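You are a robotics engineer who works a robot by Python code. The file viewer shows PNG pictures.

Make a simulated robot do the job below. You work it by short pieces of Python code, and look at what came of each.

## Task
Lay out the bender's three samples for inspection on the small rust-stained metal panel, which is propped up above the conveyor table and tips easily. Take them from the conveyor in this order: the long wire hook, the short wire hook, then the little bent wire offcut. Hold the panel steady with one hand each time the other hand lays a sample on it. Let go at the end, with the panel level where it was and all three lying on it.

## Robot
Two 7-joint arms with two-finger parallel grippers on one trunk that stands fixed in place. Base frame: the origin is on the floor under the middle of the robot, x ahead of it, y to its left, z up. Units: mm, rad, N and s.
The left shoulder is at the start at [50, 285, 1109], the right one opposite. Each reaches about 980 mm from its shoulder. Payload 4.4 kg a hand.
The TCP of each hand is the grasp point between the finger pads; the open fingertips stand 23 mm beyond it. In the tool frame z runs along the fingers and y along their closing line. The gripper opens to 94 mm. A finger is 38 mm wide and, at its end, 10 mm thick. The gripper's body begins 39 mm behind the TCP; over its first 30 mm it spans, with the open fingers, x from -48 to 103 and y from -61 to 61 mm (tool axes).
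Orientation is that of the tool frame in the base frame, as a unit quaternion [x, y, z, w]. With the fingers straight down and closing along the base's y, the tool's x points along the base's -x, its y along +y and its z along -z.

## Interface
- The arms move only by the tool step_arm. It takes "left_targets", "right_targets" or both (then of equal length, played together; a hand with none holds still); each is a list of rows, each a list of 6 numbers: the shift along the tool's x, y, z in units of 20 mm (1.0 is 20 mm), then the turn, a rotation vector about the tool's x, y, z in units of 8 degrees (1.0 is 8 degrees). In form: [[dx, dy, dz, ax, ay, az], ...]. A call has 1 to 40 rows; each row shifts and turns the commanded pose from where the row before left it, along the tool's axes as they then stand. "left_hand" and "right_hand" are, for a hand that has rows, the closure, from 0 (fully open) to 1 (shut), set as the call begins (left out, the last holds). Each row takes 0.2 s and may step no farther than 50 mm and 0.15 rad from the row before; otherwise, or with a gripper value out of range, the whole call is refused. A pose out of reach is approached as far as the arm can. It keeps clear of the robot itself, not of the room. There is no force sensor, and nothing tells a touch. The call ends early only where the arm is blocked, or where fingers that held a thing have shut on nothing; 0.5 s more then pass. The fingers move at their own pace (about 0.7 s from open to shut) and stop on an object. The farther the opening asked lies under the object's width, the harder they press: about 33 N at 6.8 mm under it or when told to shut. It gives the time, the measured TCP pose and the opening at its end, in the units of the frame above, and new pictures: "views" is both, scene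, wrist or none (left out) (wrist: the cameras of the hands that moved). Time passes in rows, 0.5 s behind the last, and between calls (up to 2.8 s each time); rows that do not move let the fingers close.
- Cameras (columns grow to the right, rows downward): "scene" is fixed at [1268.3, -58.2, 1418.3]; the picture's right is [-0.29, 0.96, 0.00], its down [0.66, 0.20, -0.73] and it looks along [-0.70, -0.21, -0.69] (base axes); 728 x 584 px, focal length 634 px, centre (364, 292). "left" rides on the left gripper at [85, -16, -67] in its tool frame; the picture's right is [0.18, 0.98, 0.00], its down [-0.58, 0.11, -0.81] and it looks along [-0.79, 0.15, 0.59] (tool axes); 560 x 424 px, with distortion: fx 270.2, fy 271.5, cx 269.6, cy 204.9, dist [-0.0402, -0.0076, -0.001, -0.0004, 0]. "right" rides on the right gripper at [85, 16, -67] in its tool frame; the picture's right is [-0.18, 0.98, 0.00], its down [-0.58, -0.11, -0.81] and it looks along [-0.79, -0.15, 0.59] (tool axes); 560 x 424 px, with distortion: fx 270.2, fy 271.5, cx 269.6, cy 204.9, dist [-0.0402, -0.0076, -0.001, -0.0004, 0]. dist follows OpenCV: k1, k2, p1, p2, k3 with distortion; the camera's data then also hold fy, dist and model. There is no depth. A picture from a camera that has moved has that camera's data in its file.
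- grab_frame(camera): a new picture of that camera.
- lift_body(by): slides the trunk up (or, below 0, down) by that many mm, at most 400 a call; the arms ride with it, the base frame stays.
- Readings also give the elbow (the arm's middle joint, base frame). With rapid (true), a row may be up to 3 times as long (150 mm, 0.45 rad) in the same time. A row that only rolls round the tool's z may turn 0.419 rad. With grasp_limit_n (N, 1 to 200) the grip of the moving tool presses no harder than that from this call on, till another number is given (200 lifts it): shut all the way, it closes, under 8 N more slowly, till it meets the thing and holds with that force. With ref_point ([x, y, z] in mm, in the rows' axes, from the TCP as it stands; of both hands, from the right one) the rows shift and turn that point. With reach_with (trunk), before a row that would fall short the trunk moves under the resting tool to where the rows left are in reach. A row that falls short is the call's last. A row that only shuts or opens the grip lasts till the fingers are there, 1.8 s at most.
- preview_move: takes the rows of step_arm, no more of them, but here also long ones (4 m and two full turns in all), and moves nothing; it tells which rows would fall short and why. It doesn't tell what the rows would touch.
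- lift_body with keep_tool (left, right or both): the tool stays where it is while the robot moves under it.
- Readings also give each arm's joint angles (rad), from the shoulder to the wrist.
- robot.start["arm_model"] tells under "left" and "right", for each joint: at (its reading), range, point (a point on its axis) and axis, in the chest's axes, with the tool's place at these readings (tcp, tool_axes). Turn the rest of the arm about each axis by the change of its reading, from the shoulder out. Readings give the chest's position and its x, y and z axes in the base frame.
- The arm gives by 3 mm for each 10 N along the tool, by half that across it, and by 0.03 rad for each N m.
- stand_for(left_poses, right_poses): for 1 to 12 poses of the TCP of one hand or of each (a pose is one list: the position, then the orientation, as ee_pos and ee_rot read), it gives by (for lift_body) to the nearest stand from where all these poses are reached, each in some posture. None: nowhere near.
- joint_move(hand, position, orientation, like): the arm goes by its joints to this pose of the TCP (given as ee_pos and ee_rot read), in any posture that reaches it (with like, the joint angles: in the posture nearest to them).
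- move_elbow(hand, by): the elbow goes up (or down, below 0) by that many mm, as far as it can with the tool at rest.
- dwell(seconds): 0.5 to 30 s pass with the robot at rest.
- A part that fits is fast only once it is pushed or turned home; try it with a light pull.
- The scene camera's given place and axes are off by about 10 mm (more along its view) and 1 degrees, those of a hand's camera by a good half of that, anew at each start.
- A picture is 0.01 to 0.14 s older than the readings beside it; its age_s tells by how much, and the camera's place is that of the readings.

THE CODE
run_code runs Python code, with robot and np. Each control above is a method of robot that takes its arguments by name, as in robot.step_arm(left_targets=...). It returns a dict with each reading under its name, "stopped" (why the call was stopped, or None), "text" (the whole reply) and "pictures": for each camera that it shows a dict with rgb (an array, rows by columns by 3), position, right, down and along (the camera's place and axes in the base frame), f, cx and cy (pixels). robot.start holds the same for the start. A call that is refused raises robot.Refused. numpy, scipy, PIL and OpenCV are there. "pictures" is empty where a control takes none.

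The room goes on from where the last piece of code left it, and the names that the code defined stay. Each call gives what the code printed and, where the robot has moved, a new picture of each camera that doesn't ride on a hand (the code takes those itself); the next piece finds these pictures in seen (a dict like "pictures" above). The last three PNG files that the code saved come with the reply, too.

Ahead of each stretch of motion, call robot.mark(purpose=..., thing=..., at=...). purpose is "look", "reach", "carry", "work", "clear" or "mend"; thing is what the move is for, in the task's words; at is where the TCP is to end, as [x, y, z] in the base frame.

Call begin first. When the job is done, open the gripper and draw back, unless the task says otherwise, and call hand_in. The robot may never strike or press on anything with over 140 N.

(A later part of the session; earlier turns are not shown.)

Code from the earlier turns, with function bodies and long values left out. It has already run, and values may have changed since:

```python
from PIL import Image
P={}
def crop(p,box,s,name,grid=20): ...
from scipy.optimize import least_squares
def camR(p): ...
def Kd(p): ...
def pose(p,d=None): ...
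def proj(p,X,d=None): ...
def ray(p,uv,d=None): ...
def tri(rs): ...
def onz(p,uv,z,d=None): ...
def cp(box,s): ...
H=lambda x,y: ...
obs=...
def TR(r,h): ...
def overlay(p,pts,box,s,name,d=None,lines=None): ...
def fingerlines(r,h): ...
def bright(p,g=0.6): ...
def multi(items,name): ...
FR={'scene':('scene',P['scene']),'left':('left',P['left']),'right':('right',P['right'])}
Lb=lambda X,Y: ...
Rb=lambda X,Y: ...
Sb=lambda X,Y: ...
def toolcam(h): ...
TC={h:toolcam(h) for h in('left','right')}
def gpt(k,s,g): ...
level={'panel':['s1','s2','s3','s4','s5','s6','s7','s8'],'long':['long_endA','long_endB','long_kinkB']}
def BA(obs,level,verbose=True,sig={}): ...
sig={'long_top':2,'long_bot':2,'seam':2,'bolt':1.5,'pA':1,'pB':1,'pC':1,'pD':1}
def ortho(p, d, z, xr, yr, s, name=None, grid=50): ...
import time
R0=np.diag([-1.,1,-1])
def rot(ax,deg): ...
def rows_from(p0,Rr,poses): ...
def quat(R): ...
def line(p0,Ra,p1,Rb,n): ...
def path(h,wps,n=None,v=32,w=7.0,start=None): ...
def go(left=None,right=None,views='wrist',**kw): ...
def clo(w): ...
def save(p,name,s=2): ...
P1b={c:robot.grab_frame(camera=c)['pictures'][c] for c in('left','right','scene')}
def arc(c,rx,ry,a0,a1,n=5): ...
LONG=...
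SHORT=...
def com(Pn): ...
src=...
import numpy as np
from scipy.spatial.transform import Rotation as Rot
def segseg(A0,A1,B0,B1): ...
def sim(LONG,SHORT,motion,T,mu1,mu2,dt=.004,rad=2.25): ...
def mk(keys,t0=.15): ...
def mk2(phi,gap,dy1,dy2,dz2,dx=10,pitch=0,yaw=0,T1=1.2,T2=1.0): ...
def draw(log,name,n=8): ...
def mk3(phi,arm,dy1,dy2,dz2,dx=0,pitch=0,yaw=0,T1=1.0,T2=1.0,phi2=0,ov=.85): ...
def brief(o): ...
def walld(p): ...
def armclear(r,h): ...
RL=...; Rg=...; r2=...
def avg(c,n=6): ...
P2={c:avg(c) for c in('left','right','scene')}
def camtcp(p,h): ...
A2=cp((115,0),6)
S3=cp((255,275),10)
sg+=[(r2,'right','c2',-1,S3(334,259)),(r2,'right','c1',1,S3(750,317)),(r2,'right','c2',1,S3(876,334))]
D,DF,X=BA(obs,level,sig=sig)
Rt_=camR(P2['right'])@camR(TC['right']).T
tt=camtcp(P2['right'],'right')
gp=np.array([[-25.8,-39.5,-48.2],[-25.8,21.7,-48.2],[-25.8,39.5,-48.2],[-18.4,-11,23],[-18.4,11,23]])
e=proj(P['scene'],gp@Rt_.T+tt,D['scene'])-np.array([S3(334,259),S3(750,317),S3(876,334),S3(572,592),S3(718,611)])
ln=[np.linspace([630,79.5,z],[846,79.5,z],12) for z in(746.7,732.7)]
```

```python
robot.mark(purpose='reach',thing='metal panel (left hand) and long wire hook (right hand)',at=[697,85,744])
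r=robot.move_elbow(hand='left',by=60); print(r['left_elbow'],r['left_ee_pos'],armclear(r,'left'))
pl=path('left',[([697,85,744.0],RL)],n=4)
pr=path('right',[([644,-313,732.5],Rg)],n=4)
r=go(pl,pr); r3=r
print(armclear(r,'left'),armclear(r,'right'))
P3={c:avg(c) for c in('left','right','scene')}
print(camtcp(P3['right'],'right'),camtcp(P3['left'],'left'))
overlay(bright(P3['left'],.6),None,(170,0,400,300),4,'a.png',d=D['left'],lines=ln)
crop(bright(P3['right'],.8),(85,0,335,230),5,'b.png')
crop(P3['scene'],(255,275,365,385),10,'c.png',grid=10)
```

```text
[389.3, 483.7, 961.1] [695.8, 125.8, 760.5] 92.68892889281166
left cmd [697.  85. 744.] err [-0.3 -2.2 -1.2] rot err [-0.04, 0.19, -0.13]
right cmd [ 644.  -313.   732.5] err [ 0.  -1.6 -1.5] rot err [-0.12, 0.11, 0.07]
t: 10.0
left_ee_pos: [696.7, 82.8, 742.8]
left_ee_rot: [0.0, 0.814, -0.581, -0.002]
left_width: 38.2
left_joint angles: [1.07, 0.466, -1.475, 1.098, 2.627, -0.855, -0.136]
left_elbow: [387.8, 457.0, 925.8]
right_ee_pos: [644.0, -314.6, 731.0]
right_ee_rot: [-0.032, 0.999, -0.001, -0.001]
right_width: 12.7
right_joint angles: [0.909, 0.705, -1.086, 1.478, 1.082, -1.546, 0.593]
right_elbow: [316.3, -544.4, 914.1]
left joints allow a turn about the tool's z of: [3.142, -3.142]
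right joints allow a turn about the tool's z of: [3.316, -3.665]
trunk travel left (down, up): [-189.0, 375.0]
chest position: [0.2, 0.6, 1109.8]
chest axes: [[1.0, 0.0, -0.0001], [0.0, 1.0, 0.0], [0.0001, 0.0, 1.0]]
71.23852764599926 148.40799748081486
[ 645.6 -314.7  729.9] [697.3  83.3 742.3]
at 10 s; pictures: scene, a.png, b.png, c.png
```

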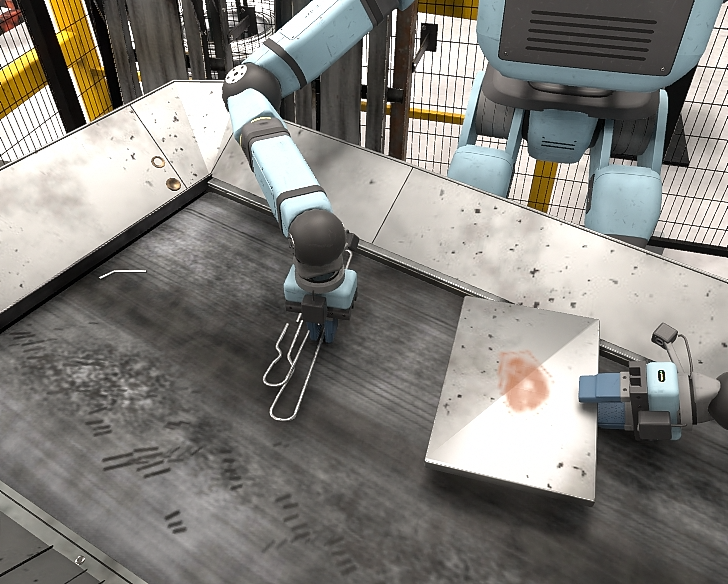

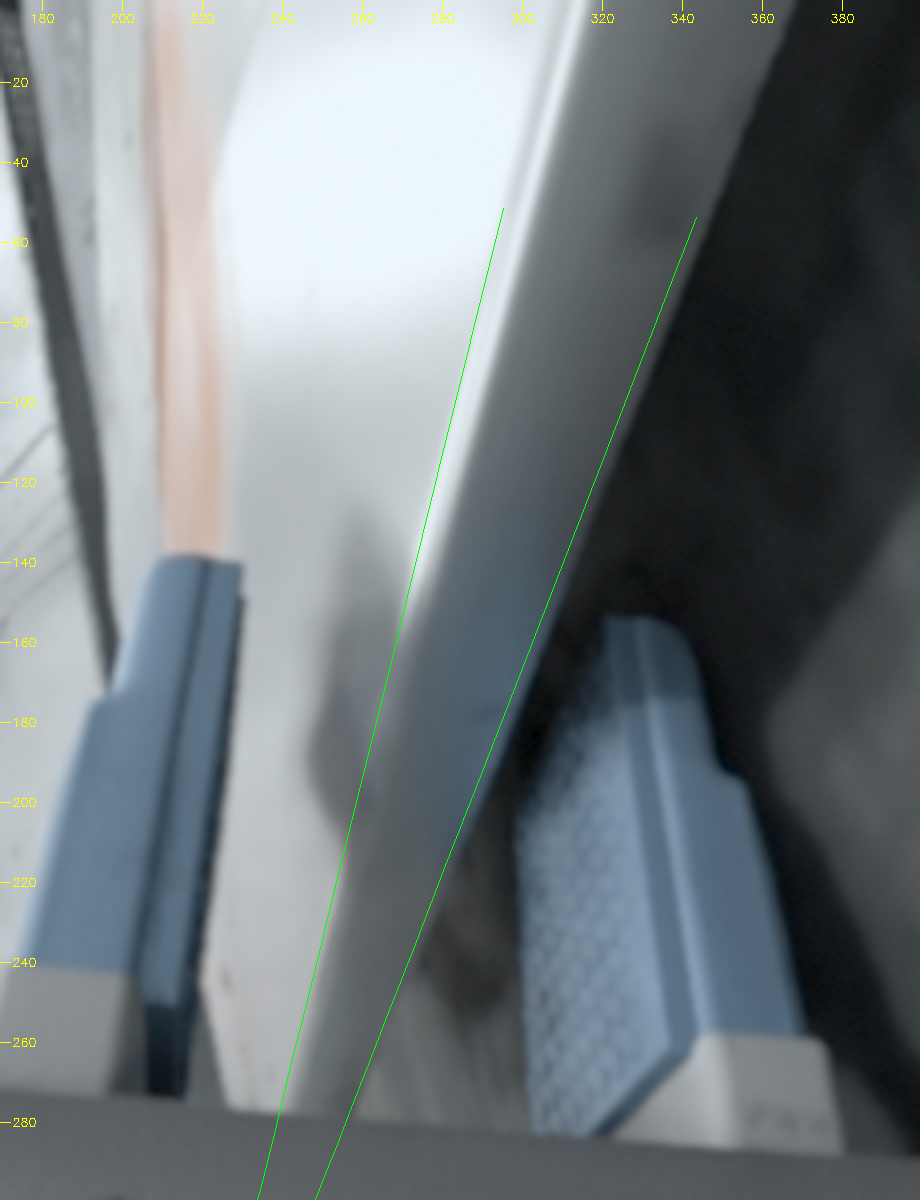

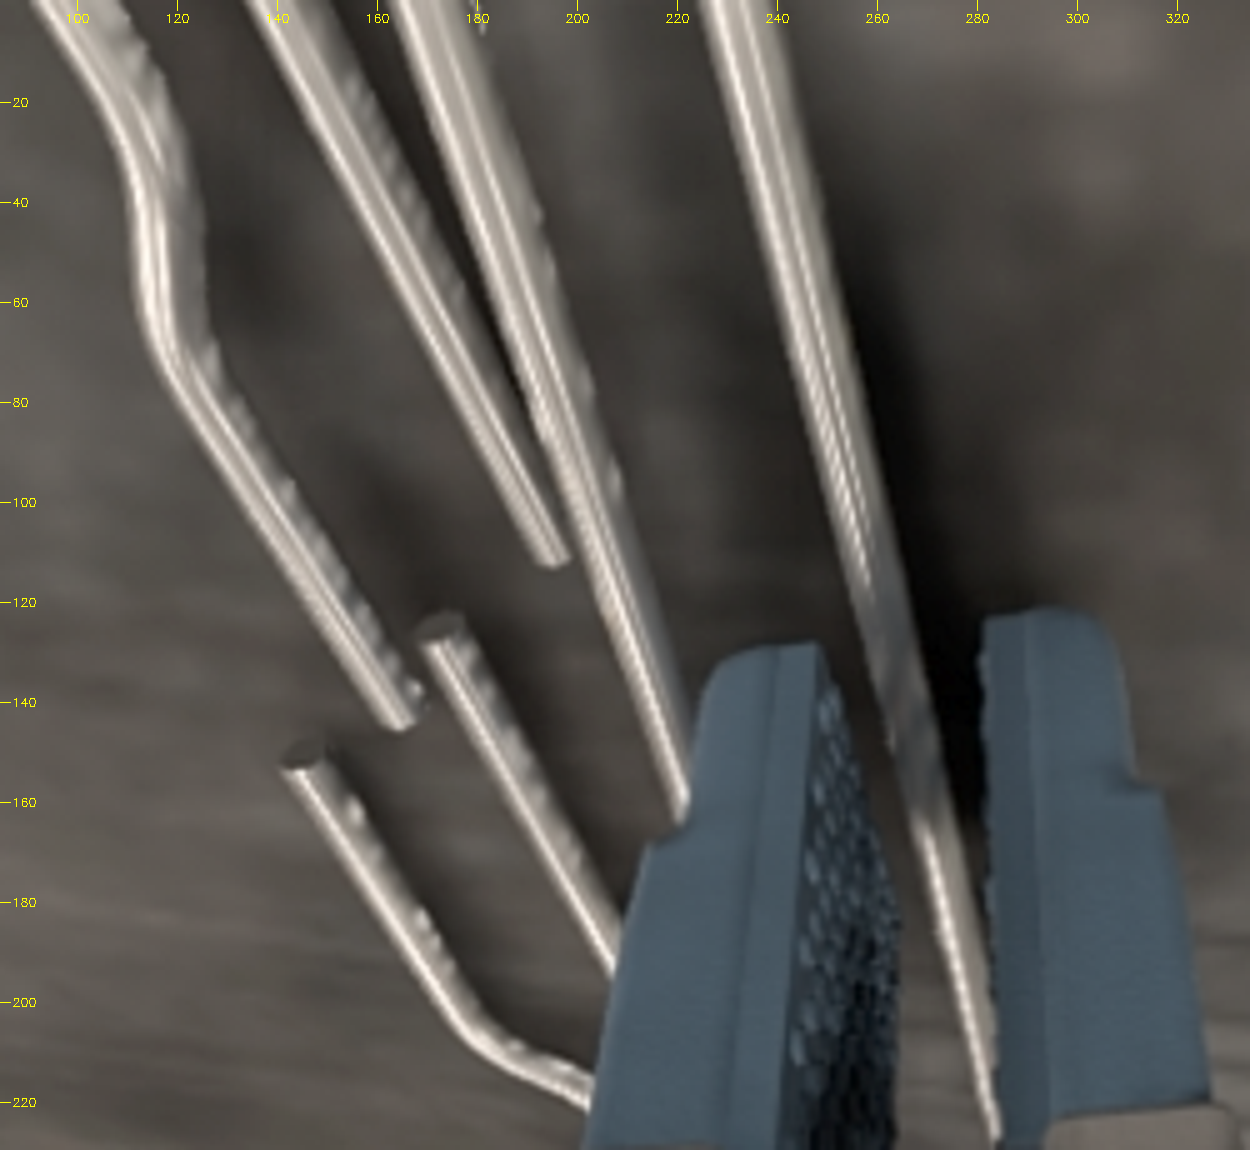

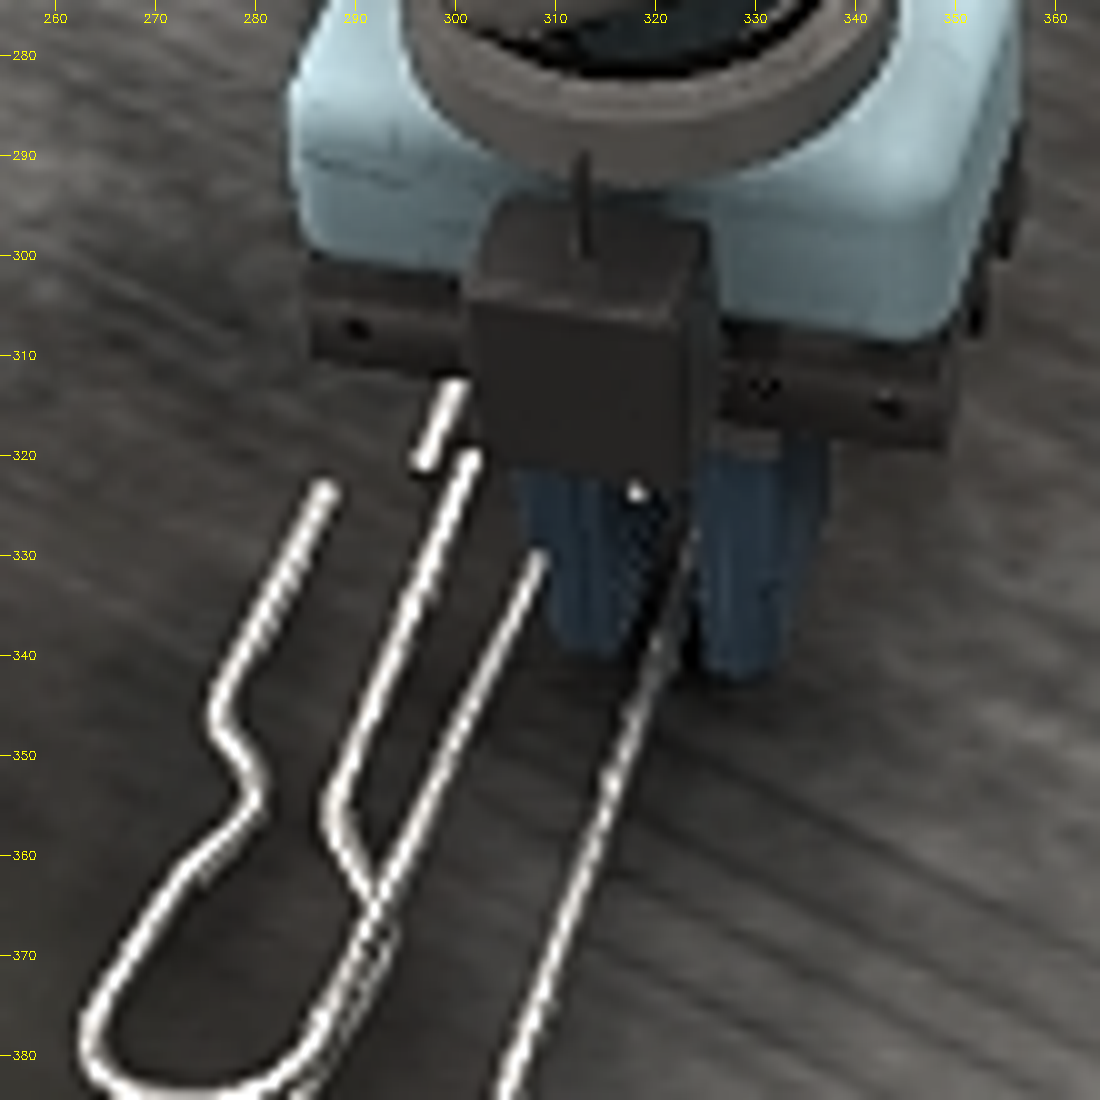

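```python
A3=cp((85,0),5)
o3={'long_endA':A3(550,555),'long_endB':A3(441,629),'short_endA':A3(399,716),'short_endB':A3(304,757),'short_kinkB2':A3(480,1040)}
Rt_=camR(P3['right'])@camR(TC['right']).T; tt=camtcp(P3['right'],'right')
e=proj(P['scene'],gp@Rt_.T+tt,D['scene'])-np.array([S3(358,329),S3(766,386),S3(892,405),S3(592,658),S3(737,680)]);print(e)
for k in o3:
    Xk,er=tri([ray(P['scene'],np.array(obs[k]['scene'])+e.mean(0),D['scene']),ray(P3['right'],o3[k],D['right'])]); print(k,Xk,Rt_.T@(Xk-tt),np.array(er))
s=least_squares(lambda d:(proj(P3['right'],np.array([X[k] for k in o3])-d,D['right'])-np.array(list(o3.values()))).ravel(),np.zeros(3)); print('tcp in map',tt+s.x,s.fun)
```

```text
[[-1.   1.7]
 [-0.4  2. ]
 [-0.8  1.9]
 [-0.4  1.4]
 [-0.8  1.4]]
long_endA [ 619.2 -344.8  703.5] [ 28.2 -28.2  26.5] [0.1 0.1]
long_endB [ 626.2 -358.2  702.9] [ 22.2 -42.   27.2] [0.8 0.8]
short_endA [ 633.  -363.8  705.7] [ 15.7 -48.1  24.5] [0.2 0.2]
short_endB [ 638.7 -377.2  703.7] [ 10.9 -61.8  26.5] [0.7 0.7]
short_kinkB2 [ 687.1 -377.4  702.9] [-37.4 -65.   27.3] [0.1 0.1]
tcp in map [ 644.6 -314.4  732.1] [ 0.8 -0.5 -0.5  0.2  1.   0.5 -0.6  0.5 -1.  -0.9]
at 10 s; pictures: none, as the robot has not moved
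```

```python
robot.mark(purpose='work',thing='hold the panel steady; uncover the long wire hook',at=[644,-313,732])
pl=[(np.array([697,85,745.5]),RL)]*5
pr=[(np.array([644,-313,732.1]),Rg)]*5
r=go(pl,pr,left_hand=1,right_hand=clo(76),grasp_limit_n=16); r4=r
P4={c:avg(c,4) for c in('left','right','scene')}
print(camtcp(P4['right'],'right'),camtcp(P4['left'],'left'))
overlay(bright(P4['left'],.6),None,(170,0,400,300),4,'a.png',d=D['left'],lines=ln)
save(P4['right'],'b.png')
def z3(Pn,z): return np.c_[Pn,np.full(len(Pn),z)]
pan=np.array([X[k] for k in['pA','pB','pC','pD','pA']])
overlay(P4['scene'],None,(220,230,640,520),3,'c.png',d=D['scene'],lines=[pan,z3(LONG,705)])
```

```text
left cmd [697.   85.  745.5] err [-0.4 -0.9 -0.2] rot err [-0.36, 0.19, -0.13]
right cmd [ 644.  -313.   732.1] err [-0.1 -1.1 -1.5] rot err [-0.12, 0.11, 0.07]
t: 11.1
left_ee_pos: [696.6, 84.1, 745.3]
left_ee_rot: [0.0, 0.812, -0.583, -0.002]
left_width: 20.1
left_joint angles: [1.056, 0.466, -1.443, 1.1, 2.599, -0.866, -0.12]
left_elbow: [386.1, 454.8, 923.2]
right_ee_pos: [643.9, -314.1, 730.6]
right_ee_rot: [-0.032, 0.999, -0.001, -0.001]
right_width: 76.2
right_joint angles: [0.909, 0.705, -1.086, 1.48, 1.082, -1.548, 0.595]
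right_elbow: [316.1, -540.6, 909.7]
left joints allow a turn about the tool's z of: [3.142, -3.142]
right joints allow a turn about the tool's z of: [3.316, -3.665]
trunk travel left (down, up): [-189.0, 375.0]
chest position: [-0.9, 0.3, 1108.5]
chest axes: [[1.0, 0.0, 0.0], [0.0, 1.0, -0.0002], [0.0, 0.0002, 1.0]]
[ 644.5 -313.9  730. ] [697.1  83.9 744.6]
at 11 s; pictures: scene, a.png, b.png, c.png
```

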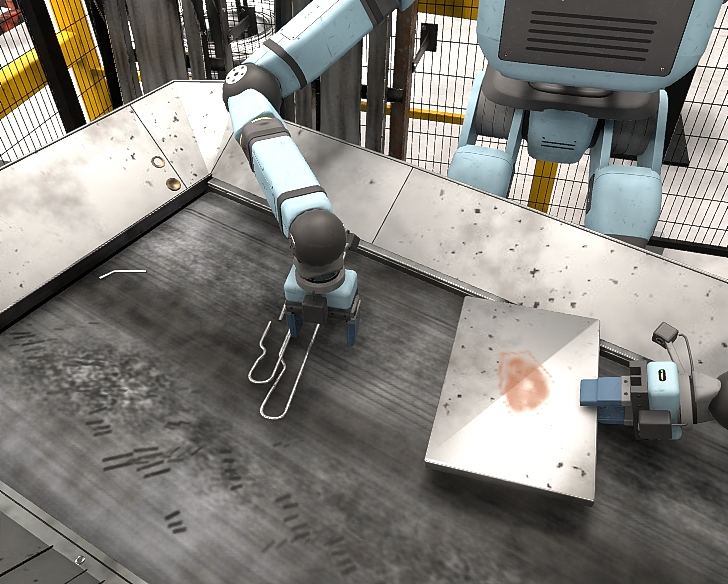

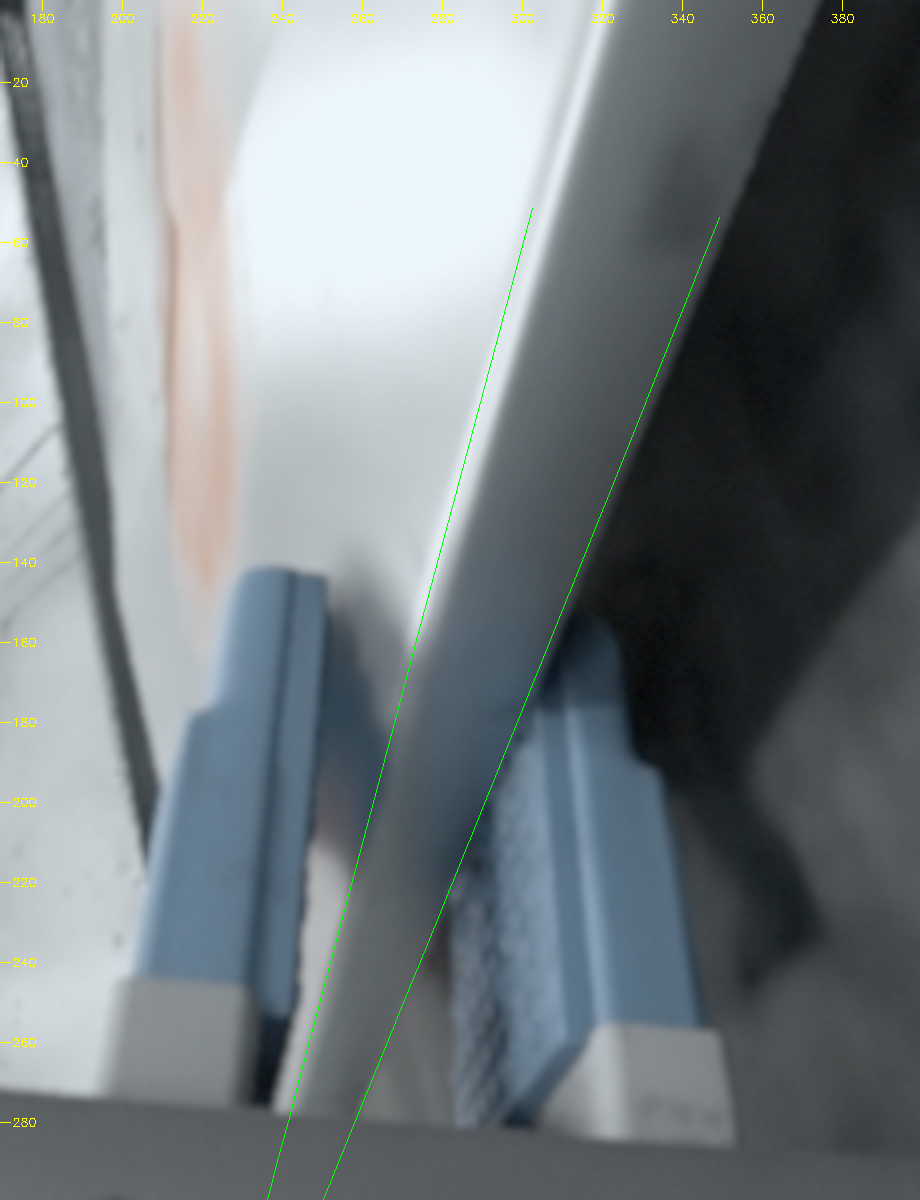

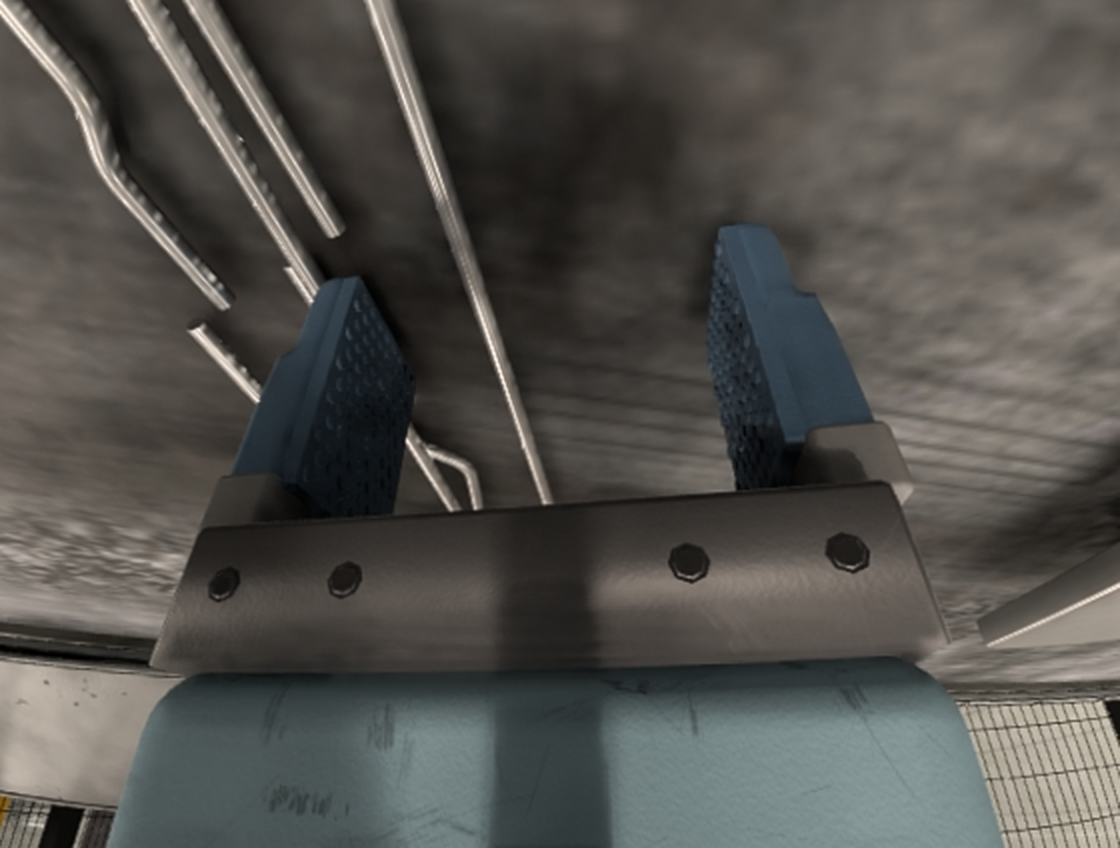

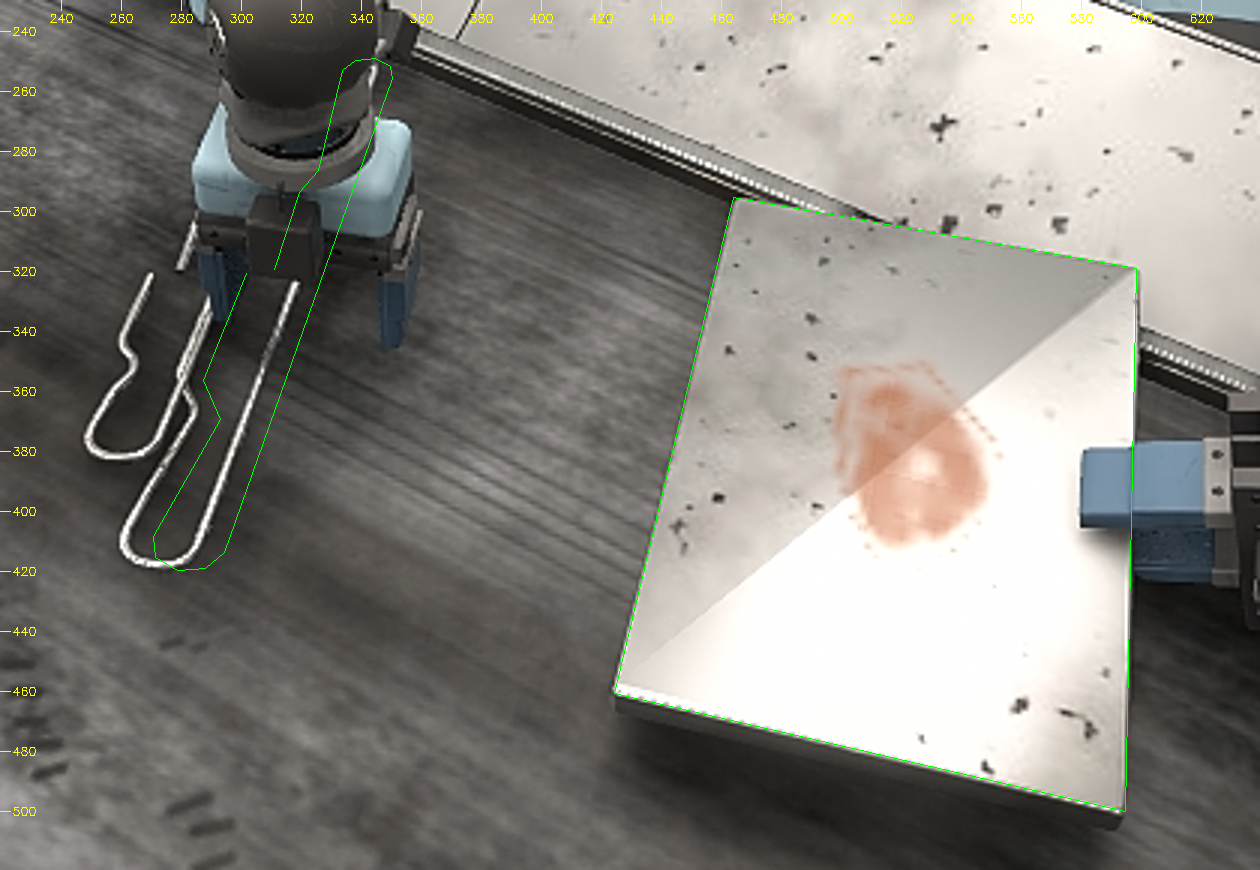

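```python
crop(bright(P4['right'],.7),(70,60,290,270),6,'a.png')
crop(P4['scene'],(235,290,335,425),9,'b.png',grid=10)
a=ortho(P4['scene'],D['scene'],705.5,(540,830),(-430,-290),4,grid=20)
dd=D['right'].copy(); dd[:3]+=camR(P4['right']).T@np.array([0,-.3,1.6])
b=ortho(bright(P4['right'],.7),dd,705.5,(540,830),(-430,-290),4,grid=20)
Image.fromarray(np.hstack([a,b])).save('c.png')
```

```text
at 11 s; pictures: a.png, b.png, c.png
```

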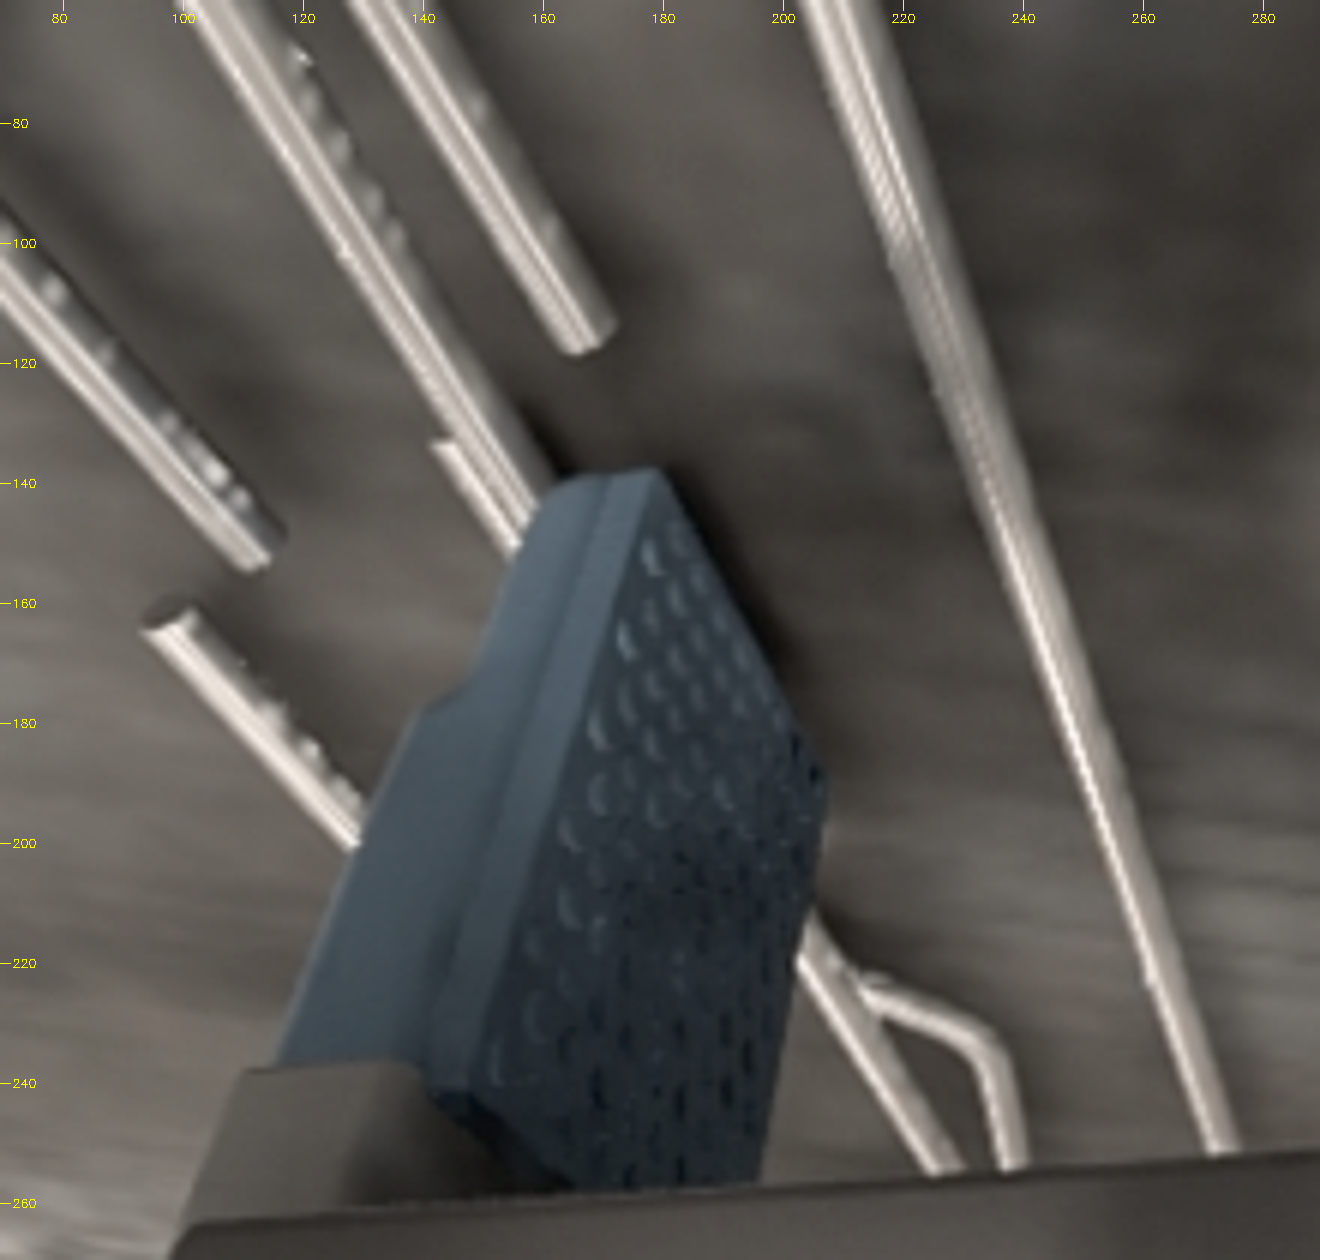

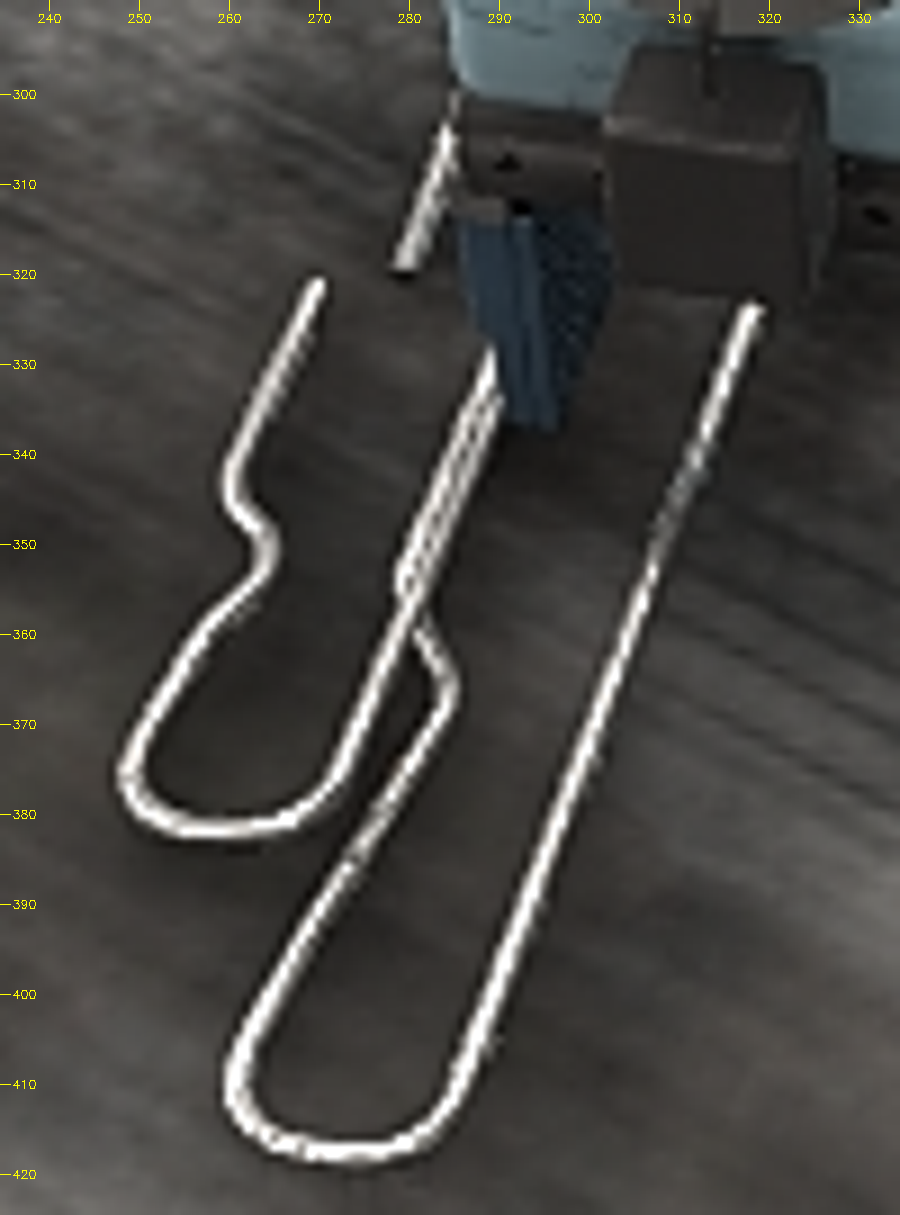

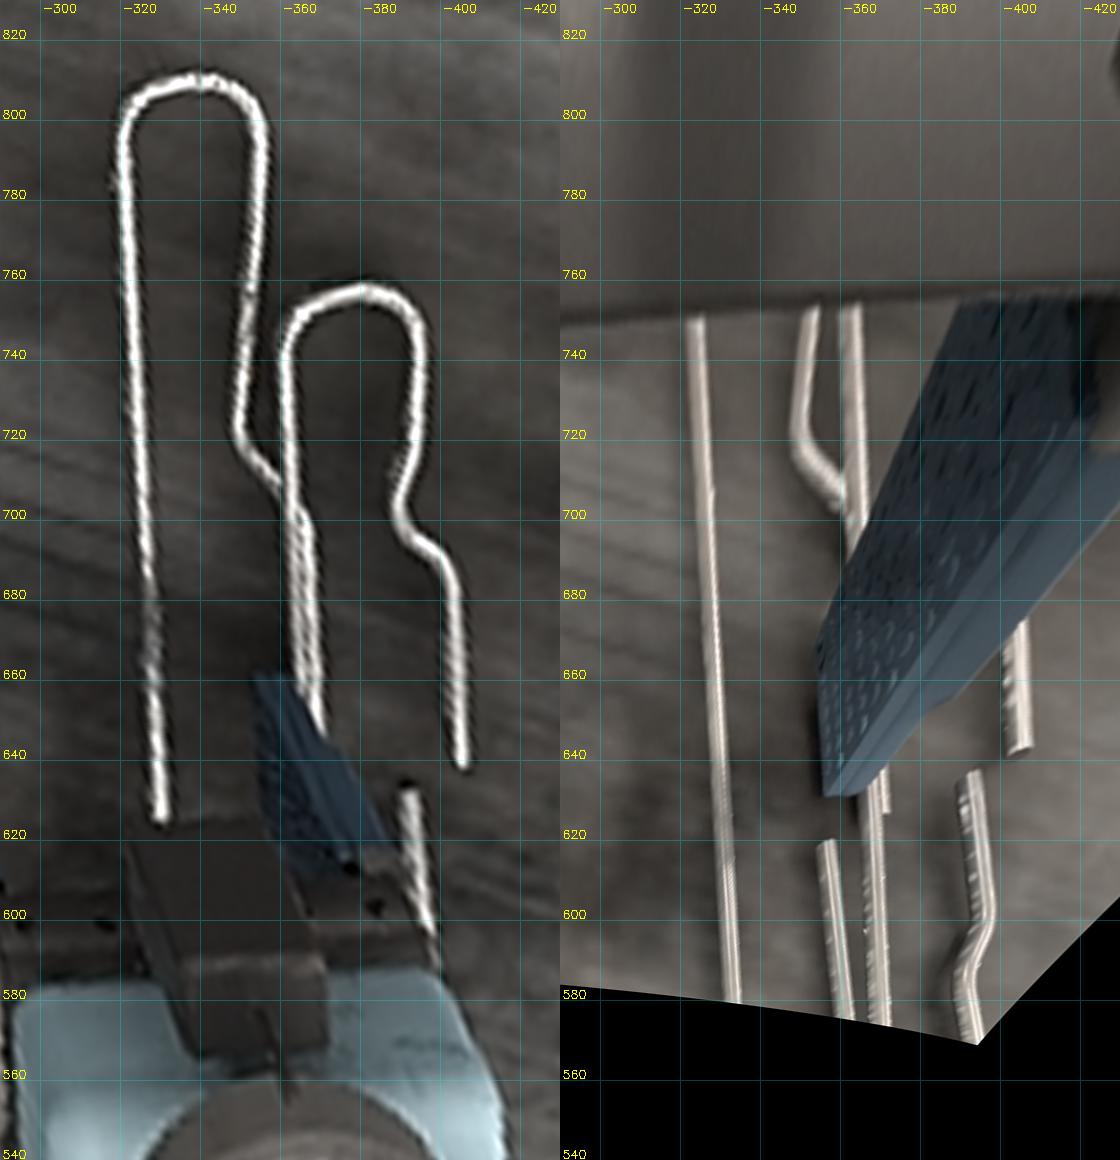

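```python
def tf2(Pn,c,dxy,yaw): return (Pn-c)@rot('z',yaw)[:2,:2].T+c+dxy
LONG2=tf2(LONG,np.array([625,-318]),[0,-12.2],-.7); SHORT2=tf2(SHORT,np.array([633,-350]),[.5,-27.6],3.3)
src3=src.replace("x=c+[0,0,3*rad+.05];R=np.eye(3)","x=c+[0,0,rad+3.1];R=Rot.from_rotvec([0,-.025,0]).as_matrix()")
src3+='''
from scipy.interpolate import PchipInterpolator
def mkk(K,T=(0,.9,1.8),g=np.array([645,-329.1,2.25])):
    K=np.array(K,float); end=K[-1]+[0,15,50,0,0,0]
    f=PchipInterpolator(list(T)+[T[-1]+.5],np.vstack([np.zeros(6),K,end])); ts=np.arange(0,T[-1]+1,.004); Q=f(np.clip(ts-.1,0,T[-1]+.5))
    Z=Rot.from_euler('z',2.9,degrees=True); Rs=(Z*Rot.from_euler('xyz',Q[:,3:],degrees=True)*Z.inv()).as_matrix()
    def m(t):
        i=int(round(t/.004)); return Rs[i],g+Q[i,:3]-Rs[i]@g
    return m,T[-1]+.8
'''
exec(src3)
MU=[(.3,.5),(.5,.5),(.8,.8),(1,1),(.6,1)]
def ev(K,early=False):
    out=[]
    for mu in MU:
        o=sim(LONG2,SHORT2,*mkk(K),*mu); out.append(o)
        if early and o[0][2]>3: break
    return out
t0=time.time()
for K in[[[0,25,1,0,0,0],[10,55,2,0,0,0]],[[0,0,22,30,0,0],[10,40,23,30,0,0]],[[0,0,30,45,0,0],[10,40,31,45,0,0]],[[0,-15,37,60,0,0],[10,30,38,60,0,0]],
  [[0,0,35,45,-3,0],[10,40,45,45,-5,0]],[[0,0,35,45,-6,0],[10,40,50,45,-8,0]],[[0,0,20,0,-6,0],[10,40,35,0,-10,0]],[[0,0,25,25,-4,0],[10,40,40,25,-8,0]],[[60,0,2,0,0,0],[160,10,2,0,0,0]],[[10,0,30,0,-9,0],[100,10,80,0,-25,0]]]:
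    print(K,[brief(o) for o in ev(K)],round(time.time()-t0))
```

```text
[[0, 25, 1, 0, 0, 0], [10, 55, 2, 0, 0, 0]] ['ok(78,-180,-5)', 'ok(86,-180,7)', 'ok(67,-180,6)', 'XX(74,69,7)', 'ok(78,-180,5)'] 3
[[0, 0, 22, 30, 0, 0], [10, 40, 23, 30, 0, 0]] ['ok(6,0,-5)', 'ok(8,0,-6)', 'ok(2,0,0)', 'ok(2,0,1)', 'ok(1,0,0)'] 7
[[0, 0, 30, 45, 0, 0], [10, 40, 31, 45, 0, 0]] ['ok(0,0,0)', 'ok(0,0,0)', 'ok(1,0,1)', 'ok(2,0,1)', 'ok(0,0,0)'] 13
[[0, -15, 37, 60, 0, 0], [10, 30, 38, 60, 0, 0]] ['XX(66,82,-46)', 'ok(48,-180,-65)', 'ok(60,0,-54)', 'ok(65,0,-69)', 'ok(-4,0,-1)'] 16
[[0, 0, 35, 45, -3, 0], [10, 40, 45, 45, -5, 0]] ['ok(-3,0,-2)', 'ok(0,0,0)', 'ok(1,0,1)', 'ok(2,0,1)', 'ok(0,0,0)'] 21
[[0, 0, 35, 45, -6, 0], [10, 40, 50, 45, -8, 0]] ['ok(-3,0,-2)', 'ok(-1,0,-1)', 'ok(0,0,0)', 'ok(1,0,1)', 'ok(0,0,0)'] 26
[[0, 0, 20, 0, -6, 0], [10, 40, 35, 0, -10, 0]] ['ok(8,0,2)', 'ok(32,0,9)', 'ok(35,0,13)', 'ok(37,0,15)', 'ok(16,0,7)'] 30
[[0, 0, 25, 25, -4, 0], [10, 40, 40, 25, -8, 0]] ['ok(-6,0,-3)', 'ok(-3,0,-2)', 'ok(2,0,1)', 'ok(4,0,2)', 'ok(0,0,0)'] 35
[[60, 0, 2, 0, 0, 0], [160, 10, 2, 0, 0, 0]] ['ok(-5,0,-2)', 'XX(33,69,6)', 'XX(32,64,1)', 'XX(32,64,1)', 'ok(-4,0,-2)'] 39
[[10, 0, 30, 0, -9, 0], [100, 10, 80, 0, -25, 0]] ['ok(-7,0,-4)', 'ok(-21,-180,18)', 'ok(8,-180,19)', 'ok(2,-180,23)', 'ok(-4,0,-3)'] 43
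at 11 s; pictures: none, as the robot has not moved
```

```python
t0=time.time()
for K in[[[0,0,31,36,-2.5,0],[22,36,48,36,-4,0]],[[0,2,34,32,-4,0],[22,36,52,34,-6,0]]]:
  for dy,yaw,rad in[(0,0,2.25),(1.5,0,2.5),(0,-1,2.4),(1,1,2.4),(-.5,0,2.0)]:
    S_=tf2(SHORT2,np.array([633,-365]),[0,dy],yaw)
    print(dy,yaw,rad,[(lambda o:brief(o)+str(int(o[2])))(sim(LONG2,S_,*mkk(K),*mu,rad=rad)) for mu in MU+[(1.3,1.)]],round(time.time()-t0))
```

```text
0 0 2.25 ['ok(-4,0,-2)6', 'ok(-1,0,-1)7', 'ok(0,0,0)9', 'ok(2,0,1)10', 'ok(0,0,0)7', 'ok(4,0,2)11'] 6
1.5 0 2.5 ['ok(-5,0,-2)6', 'ok(-3,0,-2)8', 'ok(0,0,0)10', 'ok(2,0,1)11', 'ok(0,0,0)10', 'ok(4,0,2)12'] 11
0 -1 2.4 ['ok(-3,0,0)6', 'ok(-2,0,-1)6', 'ok(0,0,0)8', 'ok(2,0,1)9', 'ok(0,0,1)7', 'ok(4,0,2)11'] 17
1 1 2.4 ['ok(-5,0,-3)6', 'ok(-2,0,-2)8', 'ok(0,0,0)10', 'ok(2,0,1)11', 'ok(0,0,0)10', 'ok(4,0,2)12'] 23
-0.5 0 2.0 ['ok(-3,0,-1)5', 'ok(0,0,0)6', 'ok(0,0,0)8', 'ok(2,0,1)9', 'ok(0,0,0)6', 'ok(4,0,2)10'] 29
0 0 2.25 ['ok(-4,0,-2)8', 'ok(-1,0,-1)10', 'ok(1,0,1)12', 'ok(4,0,2)13', 'ok(0,0,0)10', 'ok(7,0,4)14'] 35
1.5 0 2.5 ['ok(-5,0,-3)9', 'ok(-3,0,-1)11', 'ok(2,0,1)13', 'ok(5,0,2)14', 'ok(0,0,0)11', 'ok(8,0,4)15'] 40
0 -1 2.4 ['ok(-4,0,-2)8', 'ok(-3,0,-2)9', 'ok(1,0,0)11', 'ok(4,0,2)13', 'ok(0,0,1)9', 'ok(7,0,4)14'] 46
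1 1 2.4 ['ok(-4,0,-2)9', 'ok(-2,0,-1)11', 'ok(2,0,1)13', 'ok(5,0,2)14', 'ok(0,0,0)12', 'ok(7,0,4)15'] 52
-0.5 0 2.0 ['ok(-3,0,-2)8', 'ok(-1,0,-1)9', 'ok(2,0,1)10', 'ok(4,0,2)12', 'ok(0,0,0)9', 'ok(7,0,4)14'] 58
at 11 s; pictures: none, as the robot has not moved
```

```python
robot.mark(purpose='reach',thing='long wire hook',at=[641,-329,726])
Rg=rot('z',2.9)@R0
pr=[(np.array(p,float),Rg) for p in[(643.7,-315,732.1),(642.7,-320,731.3),(641.5,-326,728.5),(641,-328.2,725.9)]]
r=go(None,pr,right_hand=clo(38),grasp_limit_n=200,views='none')
r=go(None,[pr[-1]],right_hand=1); r5=r
P5={c:avg(c,4) for c in('right','scene')}
crop(bright(P5['right'],.7),(100,0,380,270),4,'a.png')
crop(P5['scene'],(235,290,345,425),8,'b.png',grid=10)
```

```text
right cmd [ 641.  -328.2  725.9] err [ 1.3  0.4 -1.8] rot err [-0.23, 0.11, -0.04]
t: 12.3
left_ee_pos: [696.6, 84.1, 745.2]
left_ee_rot: [-0.001, 0.811, -0.585, -0.003]
left_width: 20.0
left_joint angles: [1.052, 0.466, -1.44, 1.1, 2.601, -0.867, -0.126]
left_elbow: [384.5, 458.5, 919.1]
right_ee_pos: [642.3, -327.8, 724.1]
right_ee_rot: [-0.025, 1.0, -0.002, -0.001]
right_width: 38.1
right_joint angles: [0.894, 0.726, -1.079, 1.477, 1.082, -1.532, 0.586]
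right_elbow: [309.9, -549.5, 913.4]
right joints allow a turn about the tool's z of: [3.316, -3.665]
trunk travel left (down, up): [-189.0, 375.0]
chest position: [-0.8, 0.2, 1108.5]
chest axes: [[1.0, 0.0, -0.0001], [0.0, 1.0, 0.0], [0.0001, 0.0, 1.0]]
right cmd [ 641.  -328.2  725.9] err [ 1.4  0.3 -1.8] rot err [-0.23, 0.11, -0.04]
t: 13.1
left_ee_pos: [696.6, 84.1, 745.2]
left_ee_rot: [-0.001, 0.811, -0.585, -0.002]
left_width: 20.0
left_joint angles: [1.052, 0.466, -1.44, 1.1, 2.601, -0.867, -0.126]
left_elbow: [384.5, 458.5, 919.1]
right_ee_pos: [642.4, -327.9, 724.1]
right_ee_rot: [-0.025, 1.0, -0.002, -0.001]
right_width: 4.4
right_joint angles: [0.894, 0.726, -1.079, 1.477, 1.082, -1.532, 0.586]
right_elbow: [309.9, -549.5, 913.4]
right joints allow a turn about the tool's z of: [3.316, -3.665]
trunk travel left (down, up): [-189.0, 375.0]
chest position: [-0.8, 0.2, 1108.5]
chest axes: [[1.0, 0.0, -0.0001], [0.0, 1.0, -0.0001], [0.0001, 0.0001, 1.0]]
at 13 s; pictures: scene, a.png, b.png
```

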